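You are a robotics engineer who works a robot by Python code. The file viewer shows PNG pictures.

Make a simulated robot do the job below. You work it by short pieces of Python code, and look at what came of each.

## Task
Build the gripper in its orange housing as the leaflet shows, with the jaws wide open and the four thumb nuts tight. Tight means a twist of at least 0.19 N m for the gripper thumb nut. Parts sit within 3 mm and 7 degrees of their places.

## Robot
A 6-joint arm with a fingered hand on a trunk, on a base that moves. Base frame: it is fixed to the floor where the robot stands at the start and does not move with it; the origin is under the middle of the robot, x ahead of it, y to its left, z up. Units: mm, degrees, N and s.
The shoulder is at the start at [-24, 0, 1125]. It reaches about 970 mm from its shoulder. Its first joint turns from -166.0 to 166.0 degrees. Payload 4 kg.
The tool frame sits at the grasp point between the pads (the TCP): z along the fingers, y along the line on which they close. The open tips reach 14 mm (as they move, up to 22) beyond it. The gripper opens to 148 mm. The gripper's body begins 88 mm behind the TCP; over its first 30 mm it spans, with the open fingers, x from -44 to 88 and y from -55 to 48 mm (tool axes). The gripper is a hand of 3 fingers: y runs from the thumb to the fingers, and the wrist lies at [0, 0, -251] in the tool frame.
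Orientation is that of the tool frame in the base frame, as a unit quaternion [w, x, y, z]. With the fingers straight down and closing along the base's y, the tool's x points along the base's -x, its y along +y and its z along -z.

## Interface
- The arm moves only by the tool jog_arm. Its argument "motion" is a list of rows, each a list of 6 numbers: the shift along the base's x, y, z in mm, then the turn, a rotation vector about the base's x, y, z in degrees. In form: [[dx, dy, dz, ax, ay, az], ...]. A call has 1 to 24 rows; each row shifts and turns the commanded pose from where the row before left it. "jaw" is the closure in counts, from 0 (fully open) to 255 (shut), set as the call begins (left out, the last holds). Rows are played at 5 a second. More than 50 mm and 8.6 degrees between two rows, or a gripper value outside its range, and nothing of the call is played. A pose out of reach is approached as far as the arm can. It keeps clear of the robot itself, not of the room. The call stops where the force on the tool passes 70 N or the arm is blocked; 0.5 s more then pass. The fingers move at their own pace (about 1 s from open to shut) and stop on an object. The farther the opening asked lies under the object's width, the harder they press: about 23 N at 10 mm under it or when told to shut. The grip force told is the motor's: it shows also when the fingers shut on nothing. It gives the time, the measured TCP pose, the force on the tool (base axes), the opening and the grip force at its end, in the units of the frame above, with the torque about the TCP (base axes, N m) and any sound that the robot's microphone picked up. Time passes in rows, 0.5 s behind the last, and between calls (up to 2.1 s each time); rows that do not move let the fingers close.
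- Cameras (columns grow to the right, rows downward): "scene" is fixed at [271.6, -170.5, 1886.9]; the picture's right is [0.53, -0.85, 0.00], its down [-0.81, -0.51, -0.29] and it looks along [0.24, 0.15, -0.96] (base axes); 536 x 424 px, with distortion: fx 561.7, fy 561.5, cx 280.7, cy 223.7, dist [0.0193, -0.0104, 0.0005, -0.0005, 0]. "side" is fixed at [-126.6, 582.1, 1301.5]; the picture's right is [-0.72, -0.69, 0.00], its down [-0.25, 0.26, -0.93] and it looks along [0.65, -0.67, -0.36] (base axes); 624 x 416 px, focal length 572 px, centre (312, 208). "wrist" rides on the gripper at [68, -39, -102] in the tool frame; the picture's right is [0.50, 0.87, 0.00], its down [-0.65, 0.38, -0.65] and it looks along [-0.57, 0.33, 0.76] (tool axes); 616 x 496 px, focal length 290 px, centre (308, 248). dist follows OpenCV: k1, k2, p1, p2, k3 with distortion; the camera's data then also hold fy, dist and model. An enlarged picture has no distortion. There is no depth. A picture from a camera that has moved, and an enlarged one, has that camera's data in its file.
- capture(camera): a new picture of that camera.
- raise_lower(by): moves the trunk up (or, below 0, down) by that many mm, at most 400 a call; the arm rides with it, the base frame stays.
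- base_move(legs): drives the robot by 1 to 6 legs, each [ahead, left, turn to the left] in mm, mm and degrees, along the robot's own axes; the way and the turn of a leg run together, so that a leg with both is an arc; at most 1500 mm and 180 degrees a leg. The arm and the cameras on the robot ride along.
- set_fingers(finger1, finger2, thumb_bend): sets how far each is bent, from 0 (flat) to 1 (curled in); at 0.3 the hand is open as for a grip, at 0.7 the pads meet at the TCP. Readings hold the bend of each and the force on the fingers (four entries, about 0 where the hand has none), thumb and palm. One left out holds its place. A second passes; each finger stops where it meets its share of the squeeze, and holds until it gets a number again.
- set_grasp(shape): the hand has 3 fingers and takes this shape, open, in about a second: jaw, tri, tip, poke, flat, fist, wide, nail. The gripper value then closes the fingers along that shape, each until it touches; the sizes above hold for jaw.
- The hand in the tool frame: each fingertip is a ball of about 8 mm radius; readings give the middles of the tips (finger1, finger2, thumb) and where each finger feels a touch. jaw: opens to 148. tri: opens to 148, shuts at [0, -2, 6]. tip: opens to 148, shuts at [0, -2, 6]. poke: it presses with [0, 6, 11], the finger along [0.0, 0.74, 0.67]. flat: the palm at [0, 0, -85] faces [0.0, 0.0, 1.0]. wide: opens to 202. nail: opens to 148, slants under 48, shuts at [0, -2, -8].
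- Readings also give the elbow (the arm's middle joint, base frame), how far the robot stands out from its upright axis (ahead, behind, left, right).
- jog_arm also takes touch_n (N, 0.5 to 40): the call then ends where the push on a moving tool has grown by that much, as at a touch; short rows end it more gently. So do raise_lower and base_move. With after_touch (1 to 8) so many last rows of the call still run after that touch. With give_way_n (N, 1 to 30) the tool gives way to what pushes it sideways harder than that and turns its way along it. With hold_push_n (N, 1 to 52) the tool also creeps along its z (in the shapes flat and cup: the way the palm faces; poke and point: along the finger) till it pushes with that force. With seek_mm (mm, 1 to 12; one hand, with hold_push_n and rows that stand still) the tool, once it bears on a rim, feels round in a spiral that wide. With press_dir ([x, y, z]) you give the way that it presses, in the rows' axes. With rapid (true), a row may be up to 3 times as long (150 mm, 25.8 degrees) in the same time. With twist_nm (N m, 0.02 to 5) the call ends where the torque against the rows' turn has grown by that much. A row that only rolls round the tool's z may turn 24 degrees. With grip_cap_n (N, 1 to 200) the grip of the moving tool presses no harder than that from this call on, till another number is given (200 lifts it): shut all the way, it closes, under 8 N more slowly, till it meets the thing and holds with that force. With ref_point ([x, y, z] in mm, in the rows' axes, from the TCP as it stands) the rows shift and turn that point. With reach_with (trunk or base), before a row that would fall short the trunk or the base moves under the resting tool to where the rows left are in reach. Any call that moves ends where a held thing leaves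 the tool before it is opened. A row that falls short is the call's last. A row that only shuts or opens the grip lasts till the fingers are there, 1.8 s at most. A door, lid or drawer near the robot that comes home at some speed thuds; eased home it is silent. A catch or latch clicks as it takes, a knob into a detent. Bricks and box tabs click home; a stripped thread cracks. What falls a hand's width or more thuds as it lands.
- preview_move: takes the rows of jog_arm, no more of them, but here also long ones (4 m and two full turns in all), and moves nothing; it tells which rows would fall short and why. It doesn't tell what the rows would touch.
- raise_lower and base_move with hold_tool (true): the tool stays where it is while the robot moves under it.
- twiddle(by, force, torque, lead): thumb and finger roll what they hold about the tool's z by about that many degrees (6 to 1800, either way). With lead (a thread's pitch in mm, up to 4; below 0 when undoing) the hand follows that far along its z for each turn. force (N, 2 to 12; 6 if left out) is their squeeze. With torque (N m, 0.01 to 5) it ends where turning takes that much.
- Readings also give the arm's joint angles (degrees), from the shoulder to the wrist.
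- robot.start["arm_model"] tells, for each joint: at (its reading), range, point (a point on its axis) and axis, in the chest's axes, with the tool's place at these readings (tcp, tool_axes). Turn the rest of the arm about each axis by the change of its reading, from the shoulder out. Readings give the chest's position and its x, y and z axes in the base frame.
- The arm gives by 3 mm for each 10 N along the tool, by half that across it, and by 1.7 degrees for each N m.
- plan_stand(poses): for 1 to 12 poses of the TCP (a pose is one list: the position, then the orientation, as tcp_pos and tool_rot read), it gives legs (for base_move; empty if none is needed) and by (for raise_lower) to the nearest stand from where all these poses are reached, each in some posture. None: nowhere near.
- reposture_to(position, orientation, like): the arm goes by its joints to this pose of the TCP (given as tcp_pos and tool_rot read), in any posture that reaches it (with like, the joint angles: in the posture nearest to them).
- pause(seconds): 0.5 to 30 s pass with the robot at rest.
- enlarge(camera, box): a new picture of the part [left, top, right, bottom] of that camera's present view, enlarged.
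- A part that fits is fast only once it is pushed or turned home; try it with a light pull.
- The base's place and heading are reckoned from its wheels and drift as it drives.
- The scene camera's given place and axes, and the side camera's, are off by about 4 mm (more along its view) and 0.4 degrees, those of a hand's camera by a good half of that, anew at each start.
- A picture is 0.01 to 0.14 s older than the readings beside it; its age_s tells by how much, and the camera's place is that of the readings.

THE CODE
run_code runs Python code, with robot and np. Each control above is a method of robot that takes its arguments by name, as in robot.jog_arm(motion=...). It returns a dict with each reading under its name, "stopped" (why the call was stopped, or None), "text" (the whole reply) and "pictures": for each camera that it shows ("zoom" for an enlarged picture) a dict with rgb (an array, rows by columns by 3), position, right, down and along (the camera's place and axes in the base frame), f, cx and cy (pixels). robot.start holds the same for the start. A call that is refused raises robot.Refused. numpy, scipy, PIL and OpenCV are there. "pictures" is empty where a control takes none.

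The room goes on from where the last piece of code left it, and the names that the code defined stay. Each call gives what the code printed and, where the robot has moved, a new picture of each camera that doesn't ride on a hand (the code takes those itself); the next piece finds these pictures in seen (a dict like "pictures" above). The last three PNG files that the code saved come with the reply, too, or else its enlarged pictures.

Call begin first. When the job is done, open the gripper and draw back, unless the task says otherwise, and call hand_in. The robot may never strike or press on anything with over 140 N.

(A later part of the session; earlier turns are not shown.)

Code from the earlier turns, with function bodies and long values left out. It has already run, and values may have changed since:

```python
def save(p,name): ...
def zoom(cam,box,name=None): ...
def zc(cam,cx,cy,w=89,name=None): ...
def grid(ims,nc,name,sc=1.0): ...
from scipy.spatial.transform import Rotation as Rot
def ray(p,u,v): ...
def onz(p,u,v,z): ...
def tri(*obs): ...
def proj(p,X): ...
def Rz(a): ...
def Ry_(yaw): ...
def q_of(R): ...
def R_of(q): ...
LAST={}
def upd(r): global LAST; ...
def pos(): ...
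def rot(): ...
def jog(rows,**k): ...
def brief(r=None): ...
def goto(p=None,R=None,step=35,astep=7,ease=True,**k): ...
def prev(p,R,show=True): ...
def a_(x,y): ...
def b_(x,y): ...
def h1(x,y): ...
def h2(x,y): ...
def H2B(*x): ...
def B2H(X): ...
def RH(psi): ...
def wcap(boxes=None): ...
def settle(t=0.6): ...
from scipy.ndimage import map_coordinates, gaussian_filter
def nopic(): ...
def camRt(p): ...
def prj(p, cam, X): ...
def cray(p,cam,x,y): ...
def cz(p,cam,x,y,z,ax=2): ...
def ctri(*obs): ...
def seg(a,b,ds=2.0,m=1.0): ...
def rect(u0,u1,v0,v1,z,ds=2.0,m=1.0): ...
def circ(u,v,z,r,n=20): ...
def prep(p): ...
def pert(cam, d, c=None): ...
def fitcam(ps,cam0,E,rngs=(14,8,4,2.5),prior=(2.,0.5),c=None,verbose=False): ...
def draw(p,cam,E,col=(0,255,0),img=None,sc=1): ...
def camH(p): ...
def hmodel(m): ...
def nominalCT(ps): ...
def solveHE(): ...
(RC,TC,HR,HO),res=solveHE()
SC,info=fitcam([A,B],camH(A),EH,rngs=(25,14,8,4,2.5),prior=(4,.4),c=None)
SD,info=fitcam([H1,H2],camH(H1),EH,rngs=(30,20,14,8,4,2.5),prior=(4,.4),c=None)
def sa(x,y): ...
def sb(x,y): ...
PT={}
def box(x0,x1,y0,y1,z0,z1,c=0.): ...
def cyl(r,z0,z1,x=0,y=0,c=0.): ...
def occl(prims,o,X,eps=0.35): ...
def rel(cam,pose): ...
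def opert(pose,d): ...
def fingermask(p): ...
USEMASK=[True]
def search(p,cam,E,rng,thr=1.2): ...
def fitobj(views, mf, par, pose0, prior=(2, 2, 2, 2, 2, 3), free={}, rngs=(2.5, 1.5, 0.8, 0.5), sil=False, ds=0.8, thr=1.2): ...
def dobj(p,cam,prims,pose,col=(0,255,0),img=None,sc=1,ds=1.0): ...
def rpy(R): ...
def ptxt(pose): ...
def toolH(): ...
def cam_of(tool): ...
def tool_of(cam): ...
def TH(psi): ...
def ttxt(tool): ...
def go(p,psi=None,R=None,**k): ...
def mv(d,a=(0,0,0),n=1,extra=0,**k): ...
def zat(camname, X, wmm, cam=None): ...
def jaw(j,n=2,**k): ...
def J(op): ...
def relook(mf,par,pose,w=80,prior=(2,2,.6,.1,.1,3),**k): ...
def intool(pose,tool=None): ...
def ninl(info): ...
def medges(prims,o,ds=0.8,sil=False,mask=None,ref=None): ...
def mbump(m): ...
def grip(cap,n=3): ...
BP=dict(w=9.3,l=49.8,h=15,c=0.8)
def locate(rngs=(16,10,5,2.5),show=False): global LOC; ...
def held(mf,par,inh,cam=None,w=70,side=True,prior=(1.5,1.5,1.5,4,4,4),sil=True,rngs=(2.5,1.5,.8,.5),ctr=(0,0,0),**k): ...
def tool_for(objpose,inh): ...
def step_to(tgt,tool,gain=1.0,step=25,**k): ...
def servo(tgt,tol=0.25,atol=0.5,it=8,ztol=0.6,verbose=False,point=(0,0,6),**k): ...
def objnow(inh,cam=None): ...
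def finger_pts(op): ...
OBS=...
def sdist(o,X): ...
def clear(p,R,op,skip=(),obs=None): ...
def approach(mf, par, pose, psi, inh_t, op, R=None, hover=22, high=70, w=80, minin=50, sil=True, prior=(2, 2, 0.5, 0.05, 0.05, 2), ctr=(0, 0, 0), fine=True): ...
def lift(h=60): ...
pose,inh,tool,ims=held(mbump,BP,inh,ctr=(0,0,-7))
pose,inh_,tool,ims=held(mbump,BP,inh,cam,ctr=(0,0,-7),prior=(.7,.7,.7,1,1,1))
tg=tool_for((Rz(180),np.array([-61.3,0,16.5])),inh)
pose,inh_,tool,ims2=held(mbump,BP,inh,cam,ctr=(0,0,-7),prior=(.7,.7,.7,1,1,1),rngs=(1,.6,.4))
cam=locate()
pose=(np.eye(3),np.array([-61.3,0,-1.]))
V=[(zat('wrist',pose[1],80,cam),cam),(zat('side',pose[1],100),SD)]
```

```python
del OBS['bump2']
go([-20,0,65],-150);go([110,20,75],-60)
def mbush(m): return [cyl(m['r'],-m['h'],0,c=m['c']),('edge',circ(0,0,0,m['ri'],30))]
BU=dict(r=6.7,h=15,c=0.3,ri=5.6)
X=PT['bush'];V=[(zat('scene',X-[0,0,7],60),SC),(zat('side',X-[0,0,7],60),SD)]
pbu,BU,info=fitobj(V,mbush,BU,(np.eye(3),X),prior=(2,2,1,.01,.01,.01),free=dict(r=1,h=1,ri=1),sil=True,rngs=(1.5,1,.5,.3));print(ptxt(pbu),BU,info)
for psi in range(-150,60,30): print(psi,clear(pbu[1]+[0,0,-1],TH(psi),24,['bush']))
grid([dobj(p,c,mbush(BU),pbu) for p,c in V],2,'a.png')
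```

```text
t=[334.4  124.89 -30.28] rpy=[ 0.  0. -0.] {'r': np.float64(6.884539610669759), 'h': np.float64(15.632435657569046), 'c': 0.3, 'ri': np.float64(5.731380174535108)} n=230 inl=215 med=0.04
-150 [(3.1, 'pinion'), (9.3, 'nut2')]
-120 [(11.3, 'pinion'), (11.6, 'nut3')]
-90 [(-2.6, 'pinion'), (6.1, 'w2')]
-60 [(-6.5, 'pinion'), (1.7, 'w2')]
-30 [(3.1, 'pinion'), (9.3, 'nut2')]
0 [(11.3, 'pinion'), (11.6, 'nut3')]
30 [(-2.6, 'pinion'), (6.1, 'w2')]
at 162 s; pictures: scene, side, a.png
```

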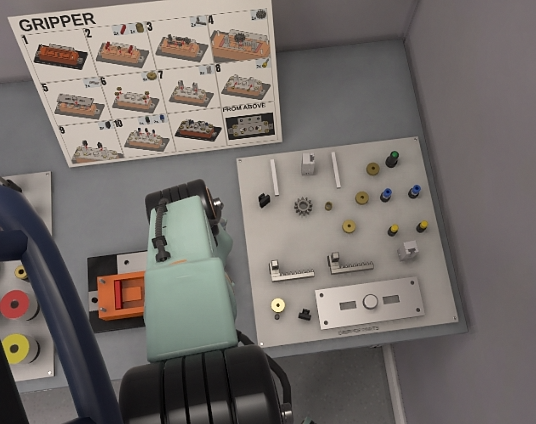

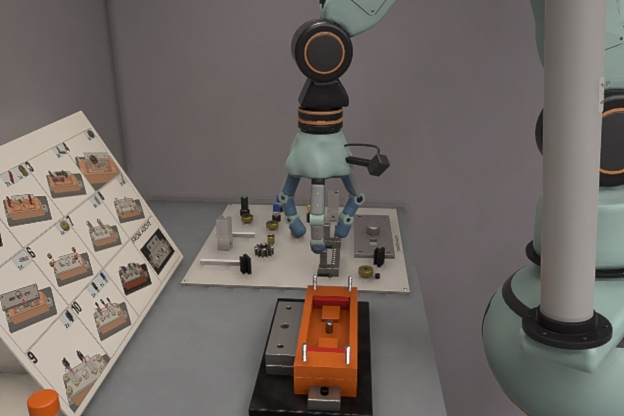

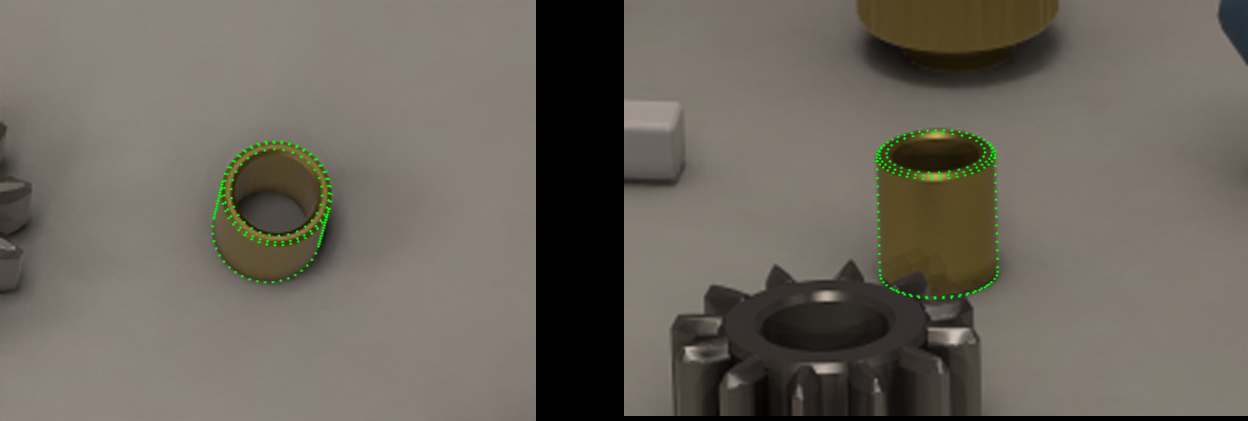

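```python
inh,ims=approach(mbush,BU,pbu,0,[0,0,2.0],25,ctr=(0,0,-7),w=50,minin=30)
if inh:
    grip(6);lift(95);brief()
    go([150,30,65],0);go([0,0,40],-30);settle();brief()
    inh=(TH(0).T,inh[1])
    pose,inh,tool,im2=held(mbush,BU,inh,ctr=(0,0,-7),w=50,prior=(1.5,1.5,1.5,4,4,.01));print(inh[1],rpy(inh[0]));ims+=im2
grid(ims,4,'a.png',0.75)
```

```text
tool [335.35 125.46  -6.37] tilt [ 0.19 -0.41] psi 0.03 | obj t=[334.93 122.94 -30.32] rpy=[-0. -0. -0.] n=120 inl=109 med=0.07 in tool [ 2.6   0.59 23.94]
tool [334.41 122.32 -29.27] tilt [ 0.19 -0.41] psi 0.03 | obj t=[334.66 122.88 -30.44] rpy=[ 0.  0. -0.] n=119 inl=95 med=0.07 in tool [-0.56 -0.23  1.18]
fine [0.24 0.56 0.83]
open 12.3 grip 6.2 [4.7, 4.8, 0.1, 0.0, 4.8, 0.0] [[12.1, 5.8, 6.1], [-10.0, 5.7, 4.7], [0.2, -13.2, 4.3]] [0.1, 0.4, -0.1]
pos [608.  -67.6 970.2] rpy [-0.44 -0.21 39.88] F [0.9, 0.7, 0.0] T [-0.01, 0.01, -0.05] open 12.3 grip 5.9
pos [300.  108.7 942.6] rpy [ 0.   0.  10.1] F [-1.1, -0.7, 0.2] T [0.0, 0.02, 0.03] open 12.0 grip 6.3
tool [ 1.18  0.05 39.85] tilt [-0.05  0.18] psi -29.76 | obj t=[ 1.22 -1.23 37.37] rpy=[  1.31   0.3  -29.76] n=86 inl=70 med=0.11
[ 1.09 -0.67  2.49] [-178.64   -0.12  -90.01]
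at 178 s; pictures: scene, side, a.png
```

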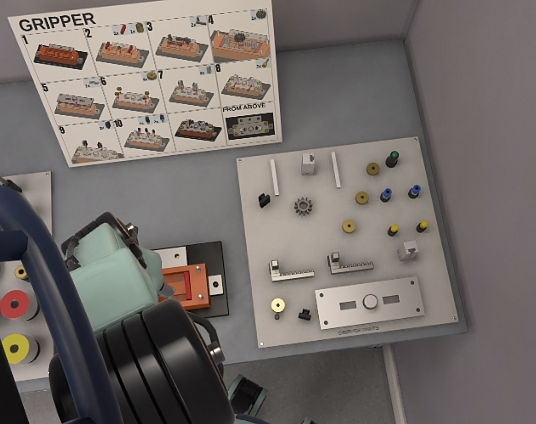

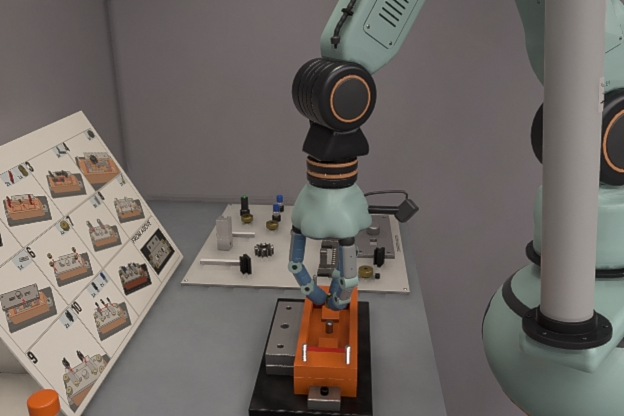

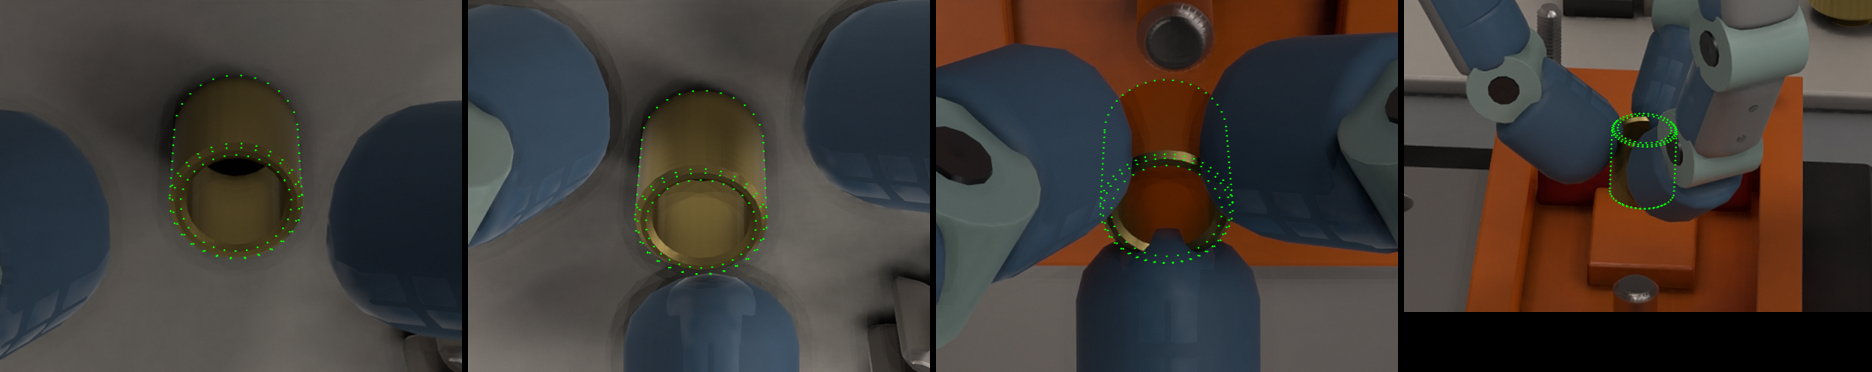

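```python
go([10,50,42],0);settle()
pose,inh,tool,ims=held(mbush,BU,inh,ctr=(0,0,-7),w=40,prior=(1.5,1.5,1.5,4,4,.01),ds=0.4);print(inh[1],rpy(inh[0]))
grid(ims,2,'a.png')
```

```text
tool [ 7.32 50.6  43.5 ] tilt [0.08 0.01] psi -0.12 | obj t=[ 7.59 49.13 41.18] rpy=[ 2.12 -1.72 -0.13] n=110 inl=96 med=0.05
[ 1.47 -0.28  2.33] [-177.96    1.74  -90.  ]
at 180 s; pictures: scene, side, a.png
```

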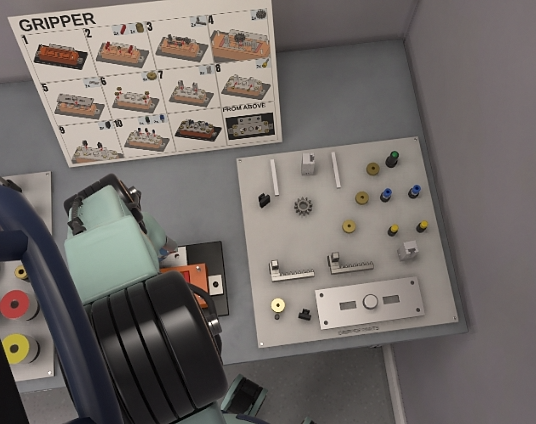

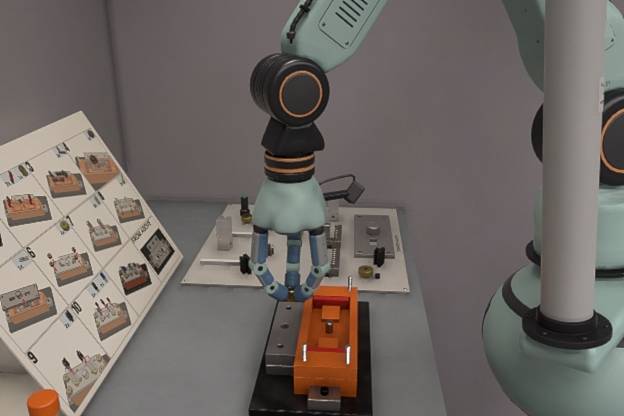

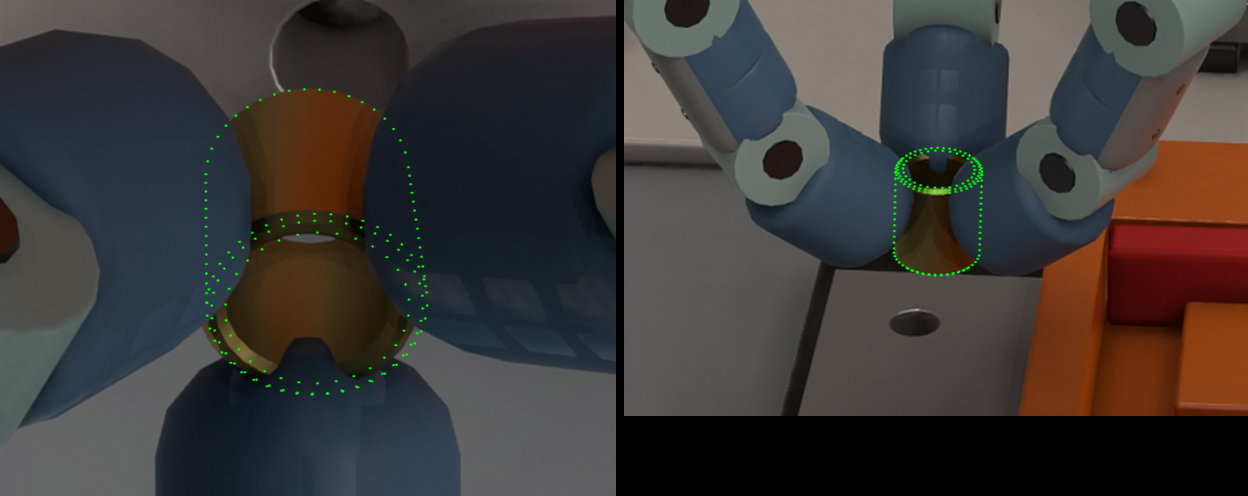

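```python
def shift(pose,d): return pose[0],pose[1]+pose[0]@np.array(d,float)
bot=shift(inh,[0,0,-15.6]);print(bot[1])
R=Rot.from_euler('xyz',[-1,0,0],degrees=True).as_matrix()@TH(0)
tg=(R,np.array([0,0,3.])-R@bot[1])
go(tg[1]+[0,0,15],R=R)
cam=servo(tg,tol=0.25,step=6,touch_n=3,point=bot[1])
mv([0,0,-18],n=12,touch_n=3);brief()
cam=locate();pose,tool=objnow(inh,cam)
V=[(zat('wrist',pose[1],60,cam),cam),(zat('side',pose[1],100),SD)]
grid([dobj(p,c,mbush(BU),pose,ds=2) for p,c in V],2,'a.png')
```

```text
[ 0.92 -0.75 17.91]
servo 8 err [ 0.4  -0.35 -0.67] [ 0.27 -0.07 -0.31]
pos [298.8 111.4 905.9] rpy [-0.08  1.13 39.99] F [2.1, -2.7, 1.4] T [-0.05, -0.06, 0.01] open 11.5 grip 6.1
tool [-0.96  1.31  3.62] tilt [-1.3  -0.01] psi 0.32 | obj t=[-0.68 -0.21  1.33] rpy=[ 0.74 -1.74  0.36]
at 188 s; pictures: scene, side, a.png
```

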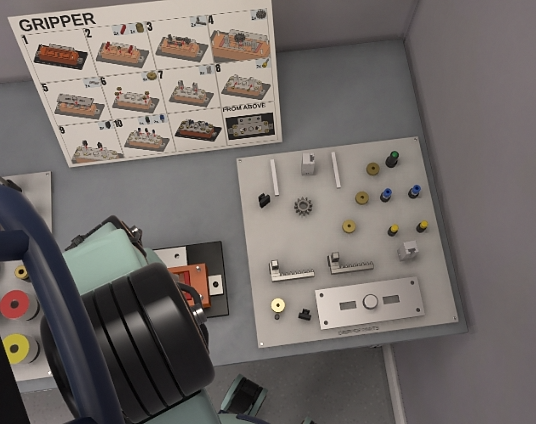

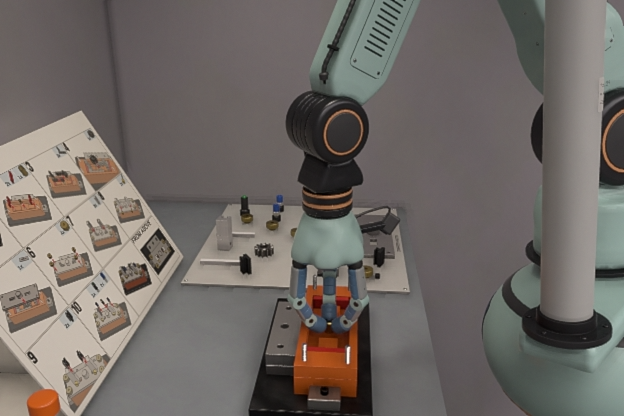

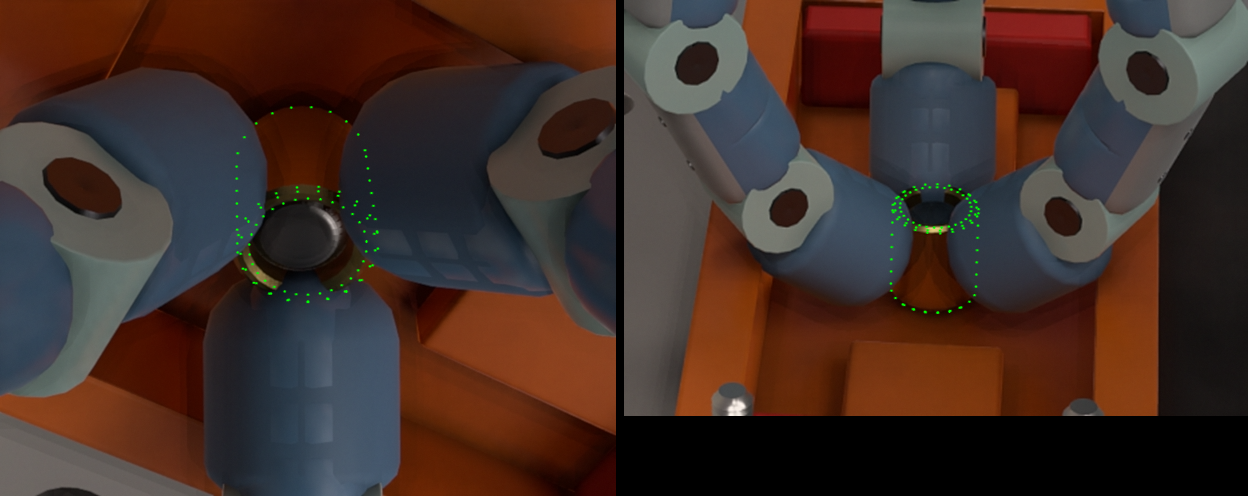

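```python
jaw(255,2,grip_cap_n=2);jaw(J(17),2);brief()
mv([0,0,30],n=4);jaw(J(70),1);del OBS['bush']
cam=locate();pose=(np.eye(3),np.array([0,0,-.5]))
V=[(zat('wrist',pose[1],50,cam),cam),(zat('side',pose[1],60),SD)]
grid([dobj(p,c,mbush(BU),pose,ds=2) for p,c in V],2,'a.png',0.7)
mv([0,0,30]);go([110,60,75],-30)
RV=[(zat('scene',[245,8,-25],130),SC),(zat('side',[235,8,-25],100),SD)]
jaw(0,1);go([245,8,45],-30);settle();cam=cam_of(toolH());RV.append((zat('wrist',[245,8,-25],120,cam),cam))
go([245,8,45],-200,astep=8);settle();cam=cam_of(toolH());RV.append((zat('wrist',[245,8,-25],120,cam),cam))
grid([p for p,c in RV],2,'b.png',1.4)
```

```text
pos [298.3 111.9 905.9] rpy [-0.04  1.23 39.99] F [0.0, 0.5, 0.0] T [-0.02, -0.01, -0.02] open 17.0 grip 0.0
at 204 s; pictures: scene, side, a.png, b.png
```

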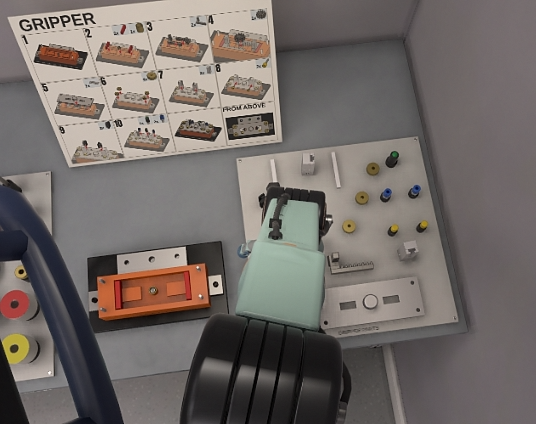

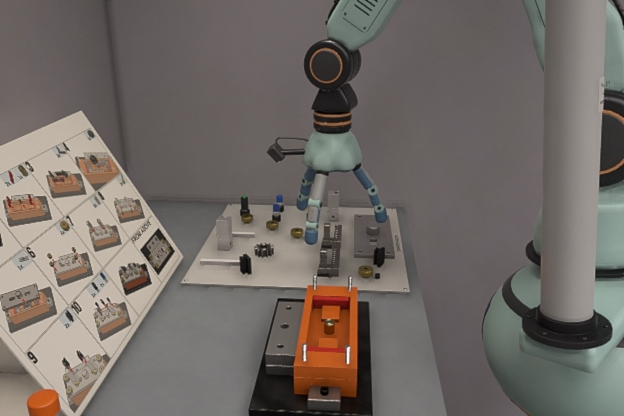

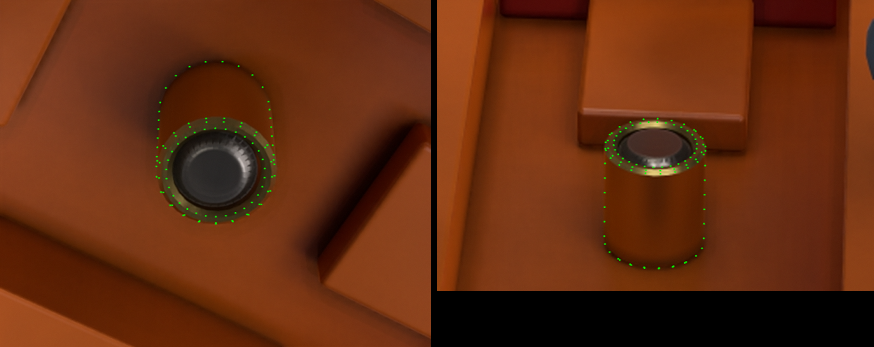

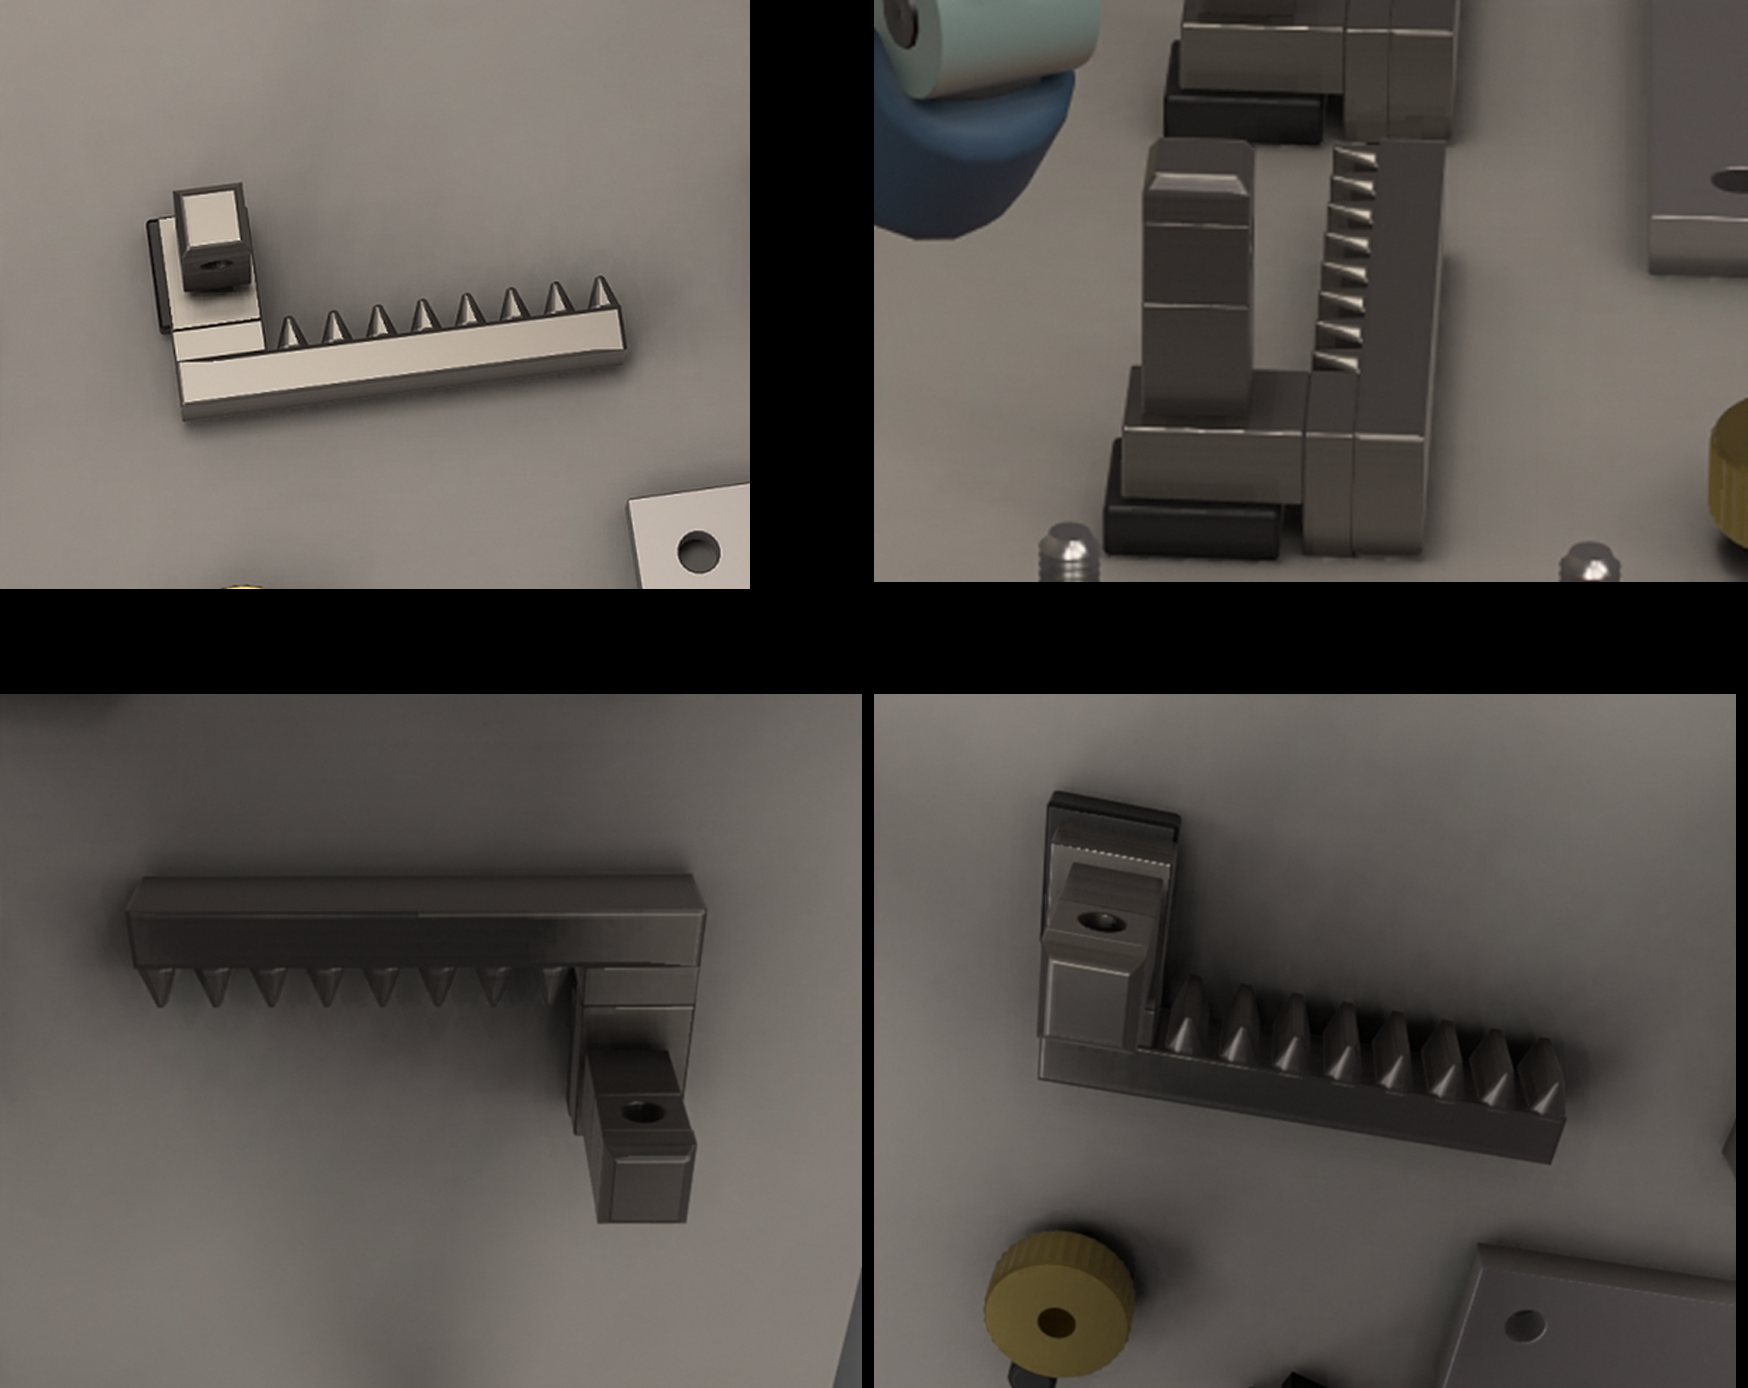

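```python
def un14(x,y,ox=0,oy=0): return ((x-ox+.5)/1.4-.5,(y-oy+.5)/1.4-.5)
p,c=RV[0];O=PT['post1']
for n,(x,y),z in [('barFL',(181,403),-30.5),('barFR',(623,349),-30.5),('barBR',(618,307),-30.5),('armBL',(158,218),-30.5),('armFR',(266,350),-30.5),('step',(172,330),-30.5),('t1',(289,317),-33),('t8',(600,276),-33),('pBL',(174,191),-2.5),('pBR',(241,183),-2.5)]:
    print(n,cz(p,c,*un14(x,y),z)-O)
p,c=RV[1]
for n,(x,y),u in [('armBtop',(1124,428),-7.3),('armBbot',(1124,498),-7.3),('stepbot',(1305,550),-7.3),('barFbot',(1421,551),-7.3),('barFtop',(1424,437),-7.3),('barB',(1354,433),-7.3),('postB',(1144,300),-6),('postF',(1252,300),-6),('postch',(1146,194),-6),('line1',(1146,224),-6)]:
    print(n,cz(p,c,*un14(x,y,874,0),O[0]+u,0)-O)
def mrack(m):
    t=[]
    for k in range(8):
        x=m['t0']+k*7.854
        t.append(seg((x-2.6,m['yb']+.5,m['zt']-3),(x-.7,m['yt']-.2,m['zt']-3),1.2,.4));t.append(seg((x+2.6,m['yb']+.5,m['zt']-3),(x+.7,m['yt']-.2,m['zt']-3),1.2,.4))
    return [box(-m['p'],m['p'],-m['q'],m['q'],m['zt'],-1.7),box(-m['p']+1.4,m['p']-1.4,-m['q']+1.4,m['q']-1.4,-2.5,0),
     box(-m['a'],m['x1'],m['yf'],m['yb'],m['zb'],m['zt'],.3),box(-m['a'],m['a'],m['yb']-1,m['ys'],m['zb'],m['zt'],.3),box(-m['a'],m['a'],m['ys']-1,m['ya'],m['zb']+5.5,m['zt'],.3)]
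RK=dict(p=6,q=6,zt=-29.7,zb=-44.7,a=7.5,x1=69,yf=-26,yb=-18,ys=-12.5,ya=8,t0=12,yt=-12.5)
prk,RK,info=fitobj(RV[:2],mrack,RK,(np.eye(3),O),prior=(1,1,1,.01,.01,2),free=dict(p=.5,q=.5,zt=.5,zb=.5,a=.5,x1=1,yf=1,yb=1,ys=1,ya=1),rngs=(1,.6,.4));print(ptxt(prk),{k:round(float(v),2) for k,v in RK.items()},info)
ims=[dobj(p,c,mrack(RK),prk) for p,c in RV[:2]]
for p,c in RV[2:]:
    a,_,info=fitobj([(p,c)],mrack,RK,prk,prior=(2,2,1,.1,.1,1));print(ptxt(a),info);ims.append(dobj(p,c,mrack(RK),a))
grid(ims,2,'a.png')
```

```text
barFL [ -8.78 -25.58 -29.83]
barFR [ 69.03 -26.2  -29.83]
barBR [ 69.27 -18.7  -29.83]
armBL [ -8.62   7.66 -29.83]
armFR [  7.14 -18.21 -29.83]
step [ -8.71 -12.54 -29.83]
t1 [ 11.97 -12.41 -32.33]
t8 [ 67.17 -12.3  -32.33]
pBL [-5.6   5.7  -1.83]
pBR [ 5.96  5.59 -1.83]
armBtop [ -7.3    7.76 -30.48]
armBbot [ -7.3    7.7  -39.28]
stepbot [ -7.3  -12.78 -45.  ]
barFbot [ -7.3  -25.85 -44.58]
barFtop [ -7.3  -25.92 -30.24]
barB [ -7.3  -18.07 -30.06]
postB [ -6.     5.69 -15.09]
postF [ -6.    -6.39 -14.62]
postch [-6.    5.55 -2.01]
line1 [-6.    5.53 -5.69]
t=[217.32  19.94  -0.59] rpy=[ 0.   -0.   -0.01] {'p': 5.18, 'q': 5.98, 'zt': -29.76, 'zb': -44.28, 'a': 7.88, 'x1': 69.8, 'yf': -25.87, 'yb': -17.76, 'ys': -12.15, 'ya': 8.1, 't0': 12.0, 'yt': -12.5} n=2175 inl=1390 med=0.12
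t=[216.21  17.7    0.19] rpy=[-0.04  0.06 -0.21] n=979 inl=680 med=0.11
t=[216.36  18.96   0.66] rpy=[-0.06 -0.02  0.04] n=847 inl=604 med=0.11
at 204 s; pictures: a.png
```

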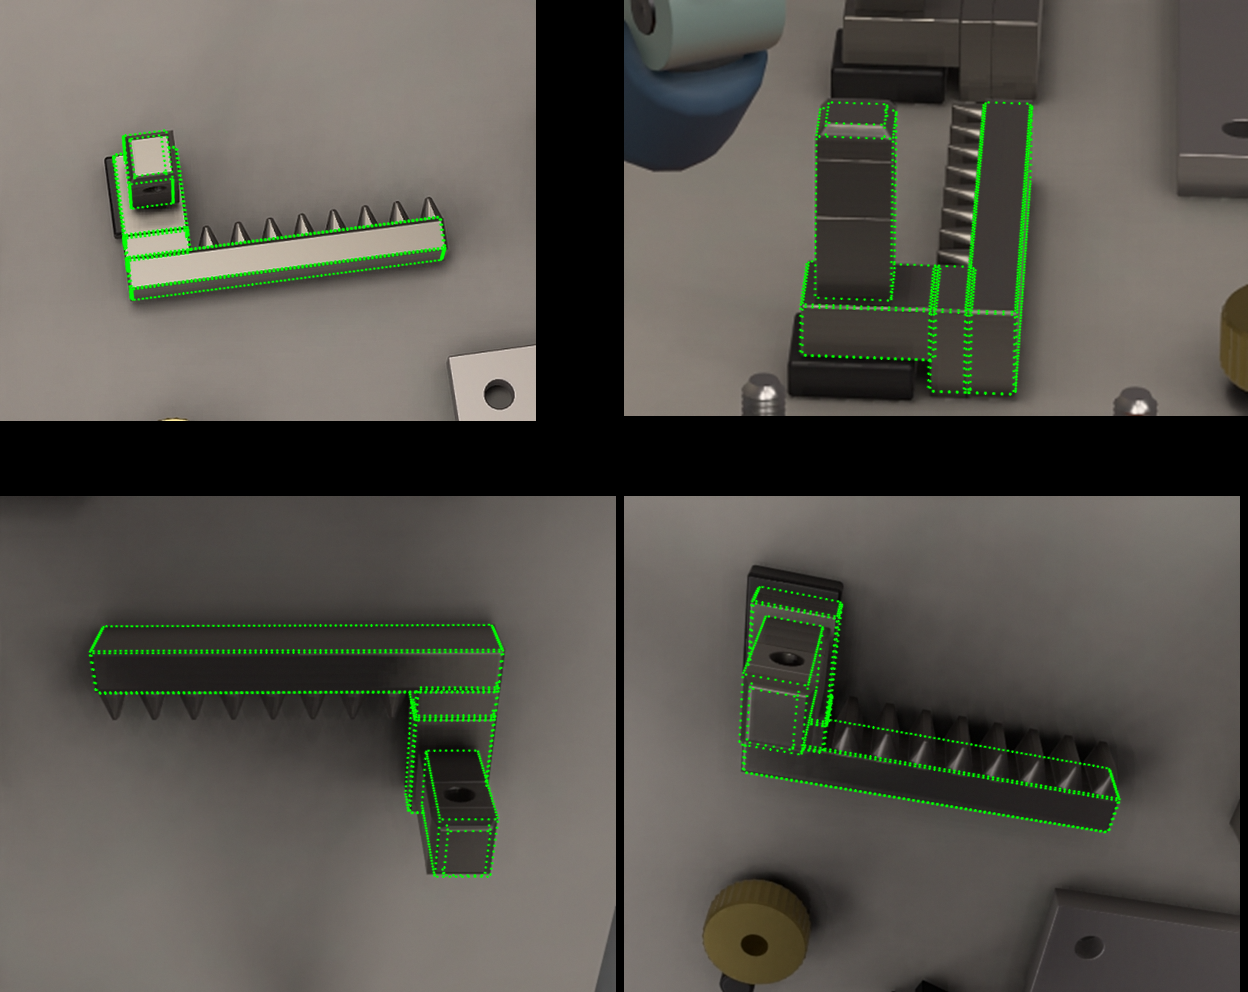

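```python
def mrack(m):
    return [box(-6,6,-6,6,m['zt'],-1.7),box(-4.5,4.5,-4.5,4.5,-2.5,0),
     box(m['x0'],m['x1'],m['yf'],m['yb'],m['zb'],m['zt'],.3),box(m['x0'],m['a'],m['yb']-1,m['ys'],m['zb'],m['zt'],.3),box(m['x0'],m['a'],m['ys']-1,m['ya'],m['zb']+5.7,m['zt'],.3)]
RK=dict(zt=-29.7,zb=-44.6,x0=-8.8,a=7.1,x1=69.2,yf=-26,yb=-18,ys=-12.4,ya=8)
vs=RV[:2]
for p,c in RV[2:]:
    a,_,info=fitobj([(p,c)],mrack,RK,(np.eye(3),np.array([217,18.5,0.3])),prior=(2,2,1,.1,.1,1));print(ptxt(a),info)
    cr=rel(c,a); vs.append((p,(cr[0],cr[1]+O)))
prk,m,info=fitobj(vs,mrack,RK,(np.eye(3),O),prior=(1,1,1,.01,.01,2),free={k:.4 for k in RK},rngs=(.8,.5,.4));print(ptxt(prk),{k:round(float(v),2) for k,v in m.items()},info)
go([218,20,50],-100,astep=8);go([218,20,50],0,astep=8)
inh,ims=approach(mrack,RK,(np.eye(3),O+[-1,-1.5,.6]),0,[0,-1.4,-11],27,ctr=(22,-8,-20),w=120,hover=30,high=50,sil=False)
brief();ims.append(zat('side',O+[0,0,-10],100))
grid(ims,3,'a.png',0.9)
```

```text
t=[216.78  17.83   0.08] rpy=[ 0.11  0.08 -0.17] n=1053 inl=752 med=0.09
t=[217.03  18.92   0.26] rpy=[-0.05 -0.05  0.05] n=918 inl=626 med=0.10
t=[218.04  19.93  -0.74] rpy=[ 0.    0.   -0.06] {'zt': -29.55, 'zb': -44.27, 'x0': -8.93, 'a': 7.11, 'x1': 69.25, 'yf': -25.88, 'yb': -17.87, 'ys': -12.19, 'ya': 8.11} n=4185 inl=2869 med=0.11
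tool [214.42  16.43  15.71] tilt [-0.19  0.21] psi 0.14 | obj t=[217.06  17.58  -1.34] rpy=[-0.01  0.04 -0.14] n=963 inl=673 med=0.12 in tool [-1.2  -2.7  17.04]
tool [216.87  20.62  -9.39] tilt [0.03 0.14] psi 0.14 | obj t=[218.07  20.11  -0.21] rpy=[ 0.    0.01 -0.15] n=938 inl=644 med=0.12 in tool [ 0.51 -1.17 -9.18]
fine [-0.2  -0.51 -1.82]
pos [452.9 -44.5 891. ] rpy [ 0.11 -0.04 39.99] F [0.1, -0.3, -0.1] T [0.01, -0.03, 0.02] open 26.7 grip 0.1
at 217 s; pictures: scene, side, a.png
```

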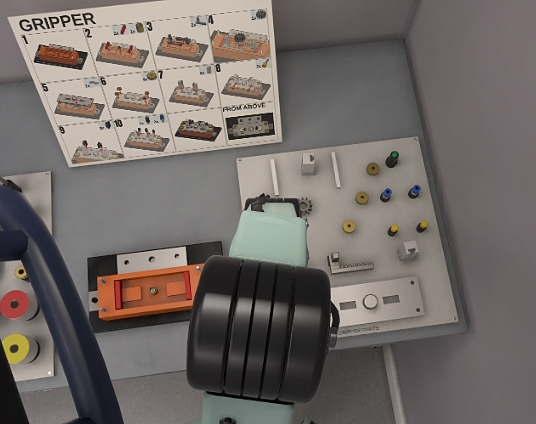

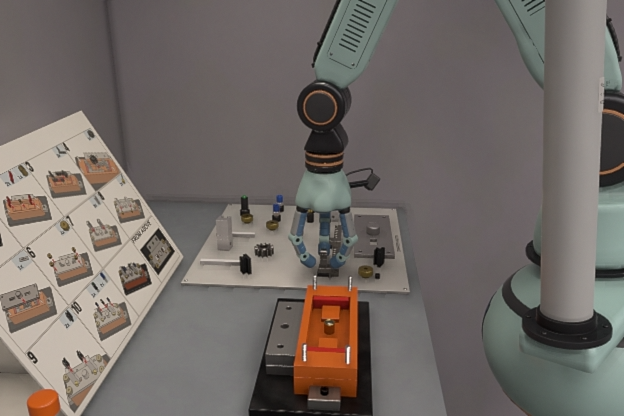

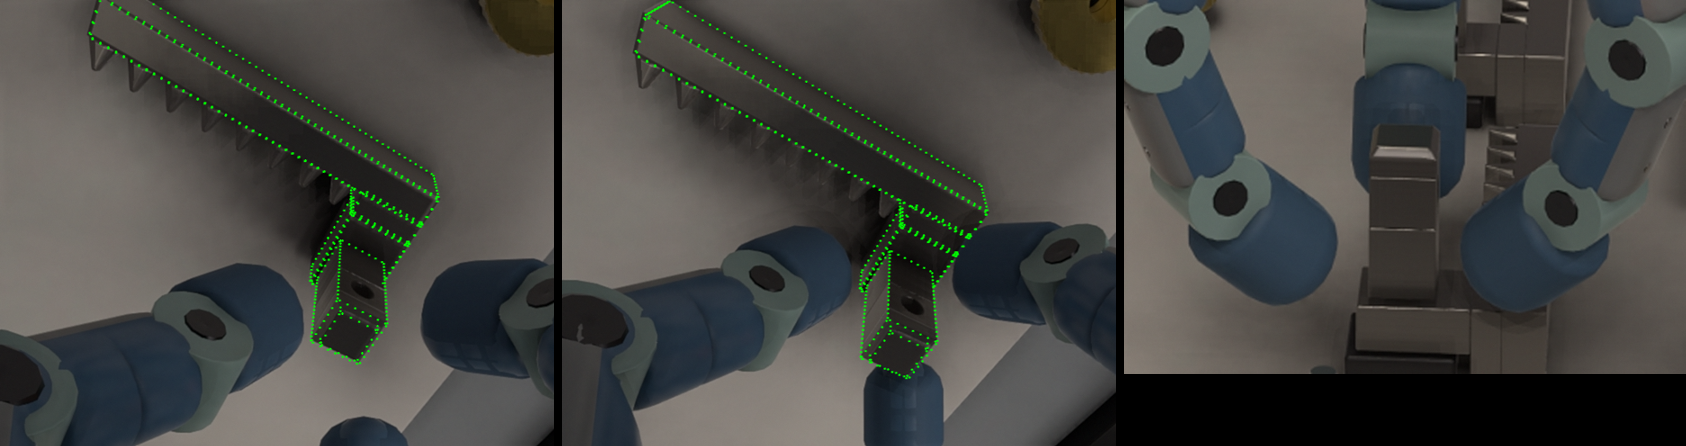

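```python
RK.update({k:round(float(v),2) for k,v in m.items()});RK['zb']=-44.5
def heldw(mf,par,inh,w=120,ctr=(0,0,0),prior=(1.5,1.5,1.5,4,4,4),rngs=(3,2,1,.5),sil=False):
    cam=(RC,TC);tool=toolH();X=tool[1]+tool[0]@(inh[1]+inh[0]@np.array(ctr,float))
    p=zat('wrist',X,w,cam_of(tool))
    a,_,info=fitobj([(p,cam)],mf,par,inh,prior=prior,rngs=rngs,sil=sil)
    print('in hand',a[1],'world rpy',rpy(tool[0]@a[0]),info); return a,dobj(p,cam,mf(par),a,ds=1.5)
grip(6,1);grip(18)
inh,im1=heldw(mrack,RK,inh,ctr=(25,-8,-25))
mv([0,0,10],n=4);settle();brief();print(LAST['mean force'])
inh,im2=heldw(mrack,RK,inh,ctr=(25,-8,-25))
settle(2)
inh,im3=heldw(mrack,RK,inh,ctr=(25,-8,-25))
grid([im1,im3,zat('side',O+[0,0,-10],100)],3,'a.png',0.9)
```

```text
open 9.8 grip 5.9 [5.6, 5.8, 0.1, 0.0, 5.4, 0.1] [[12.1, 7.0, 5.8], [-10.0, 5.7, 6.5], [-0.3, -13.7, 6.1]] [0.4, 0.5, 0.5]
open 10.9 grip 17.2 [15.3, 15.9, 0.0, 0.0, 12.9, 0.0] [[11.4, 4.4, 4.6], [-10.0, 4.6, 5.8], [0.3, -9.4, 4.4]] [-0.9, -0.4, -0.2]
in hand [ -0.71  -0.71 -10.33] world rpy [-0.28  1.23  0.78] n=669 inl=426 med=0.14
pos [451.5 -43.8 901.7] rpy [ 0.22 -0.08 40.13] F [-0.7, 0.1, -1.4] T [0.0, -0.02, 0.01] open 10.9 grip 18.3
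[-0.56, 0.23, -1.38]
in hand [ -0.24  -1.34 -12.12] world rpy [-0.6   3.84  1.23] n=703 inl=444 med=0.14
in hand [  0.24  -1.07 -13.52] world rpy [-0.62  4.39  0.94] n=717 inl=470 med=0.14
at 224 s; pictures: scene, side, a.png
```

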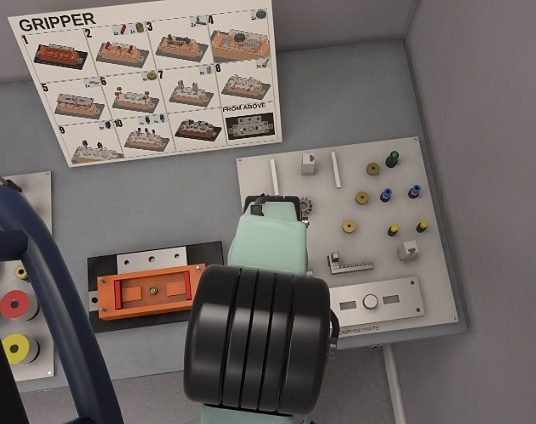

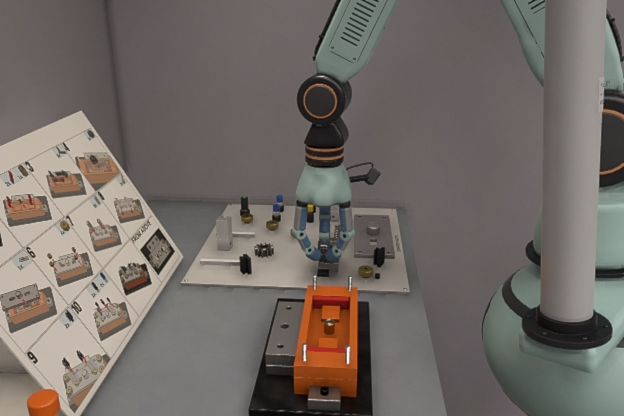

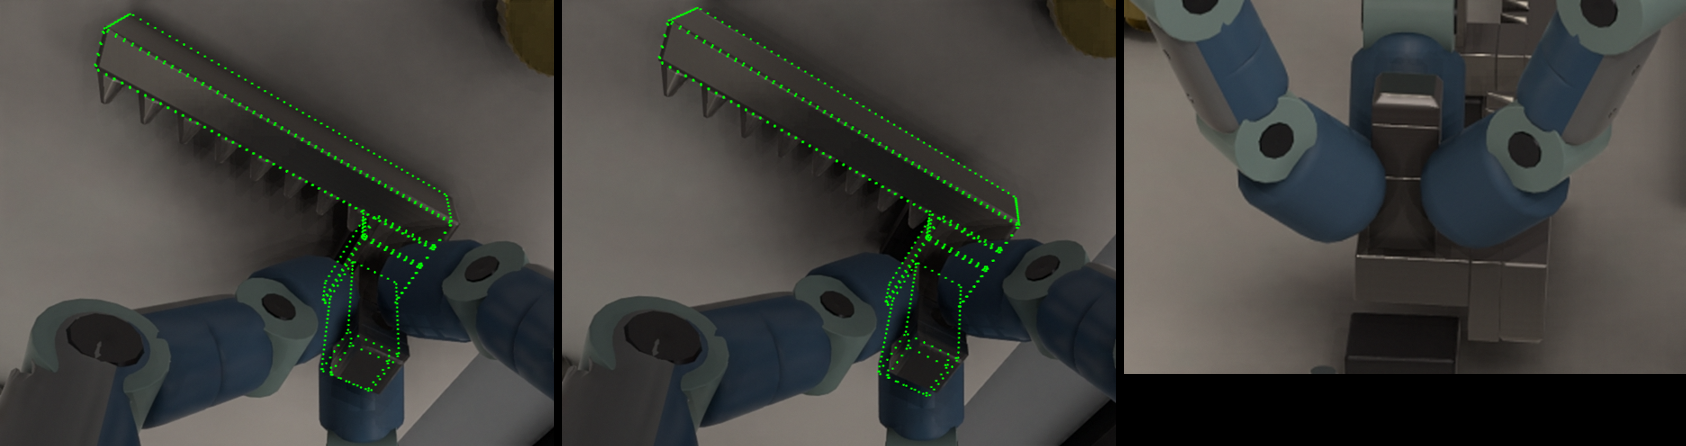

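```python
def gradimg(p,sig):
    k=('gr',round(sig,1))
    if k not in p:
        g=gaussian_filter(np.sqrt(p['rgb'].astype(np.float32)+4)*12,(sig,sig,0))
        gy,gx=np.gradient(g,axis=(0,1)); m=(~fingermask(p))[...,None] if USEMASK[0] else 1
        p[k]=(gx*m*sig,gy*m*sig)
    return p[k]
def gfit(views,prims,pose0,sd=(1.5,1.5,1.5,2.5,2.5,2.5),ctr=(0,0,0),sigs=(1.2,0.7,0.4,0.25),N=300,its=5,sil=False,ds=1.2,seed=0,sat=1.5):
    rng=np.random.default_rng(seed);sd=np.array(sd,float);mu=np.zeros(6);C=np.diag(sd**2);c0=pose0[1]+pose0[0]@np.array(ctr,float)
    def mk(x):
        dR=Rot.from_rotvec(np.radians(x[3:])).as_matrix();return dR@pose0[0],dR@(pose0[1]-c0)+c0+x[:3]
    for sg in sigs:
        pose=mk(mu);D=[]
        for p,cam in views:
            c=rel(cam,pose);E=medges(prims,c[1],ds,sil)[0];s=p['f']/np.linalg.norm(c[1])
            x=prj(p,c,E[:,:3]);t=prj(p,c,E[:,:3]+.1*E[:,3:])-x;t/=np.linalg.norm(t,axis=1)[:,None]+1e-9
            gx,gy=gradimg(p,max(0.8,sg*s));D.append((p,cam,E[:,:3],np.stack([-t[:,1],t[:,0]],1),gx,gy))
        for it in range(its):
            X=rng.multivariate_normal(mu,C,N);X[0]=mu
            dR=Rot.from_rotvec(np.radians(X[:,3:])).as_matrix();Rs=dR@pose0[0];ts=dR@(pose0[1]-c0)+c0+X[:,:3]
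            S=np.zeros(N)
            for p,cam,E,n,gx,gy in D:
                W=(np.einsum('nij,kj->nki',Rs,E)+ts[:,None]-cam[1])@cam[0]
                u=np.round(p['cx']-.5+p['f']*W[...,0]/W[...,2]).astype(int);v_=np.round(p['cy']-.5+p['f']*W[...,1]/W[...,2]).astype(int)
                h,w=gx.shape[:2];ok=(u>=0)&(u<w)&(v_>=0)&(v_<h);u=np.clip(u,0,w-1);v_=np.clip(v_,0,h-1)
                g=np.linalg.norm(gx[v_,u]*n[None,:,0,None]+gy[v_,u]*n[None,:,1,None],axis=2)*ok
                S+=np.log1p(g/sat).sum(1)
            S-=((X/sd)**2).sum(1)*0.5
            el=X[np.argsort(-S)[:N//8]];d=el-mu;mu=el.mean(0);C=0.5*C+0.5*(d.T@d/len(el))
    return mk(mu)
def held2(mf,par,inh,cam=None,w=120,ctr=(0,0,0),sd=(1.5,1.5,1.5,2.5,2.5,2.5),sil=False,side=True,extra=[],ws=None,sigs=(1.2,.7,.4,.25)):
    cam=cam or locate();tool=tool_of(cam)
    pose=(tool[0]@inh[0],tool[1]+tool[0]@inh[1]);X=pose[1]+pose[0]@np.array(ctr,float)
    V=[(zat('wrist',X,w,cam),cam)]
    if side: V.append((zat('side',X,ws or max(w*0.9,90)),SD))
    pose=gfit(V+extra,mf(par),pose,sd=sd,sil=sil,sigs=sigs)
    pose,_,info=fitobj(V+extra,mf,par,pose,prior=np.array(sd)*0.5,sil=sil,rngs=(.5,.35))
    print(ttxt(tool),'| obj',ptxt(pose),info);global HV;HV=V
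    return pose,intool(pose,tool),tool,[dobj(p,c,mf(par),pose,ds=1.6) for p,c in V]
lift(70);go([100,40,75],0,step=25);go([-20,70,60],0,step=25);settle();brief()
inh=(inh[0],np.array([-0.5,1,-11.]))
pose,inh,tool,ims=held2(mrack,RK,inh,ctr=(25,-8,-25));print(inh[1])
grid(ims,2,'a.png',1.3)
```

```text
pos [339.4 170.3 964.4] rpy [ 0.22 -0.08 39.99] F [0.4, 0.2, -1.0] T [0.03, 0.0, -0.01] open 9.9 grip 18.0
tool [-19.49  70.9   59.7 ] tilt [-0.08  0.4 ] psi 0.26 | obj t=[-19.41  68.89  72.09] rpy=[2.3  5.15 0.13] n=1197 inl=824 med=0.14
[  2.03   0.01 -12.38]
at 230 s; pictures: scene, side, a.png
```

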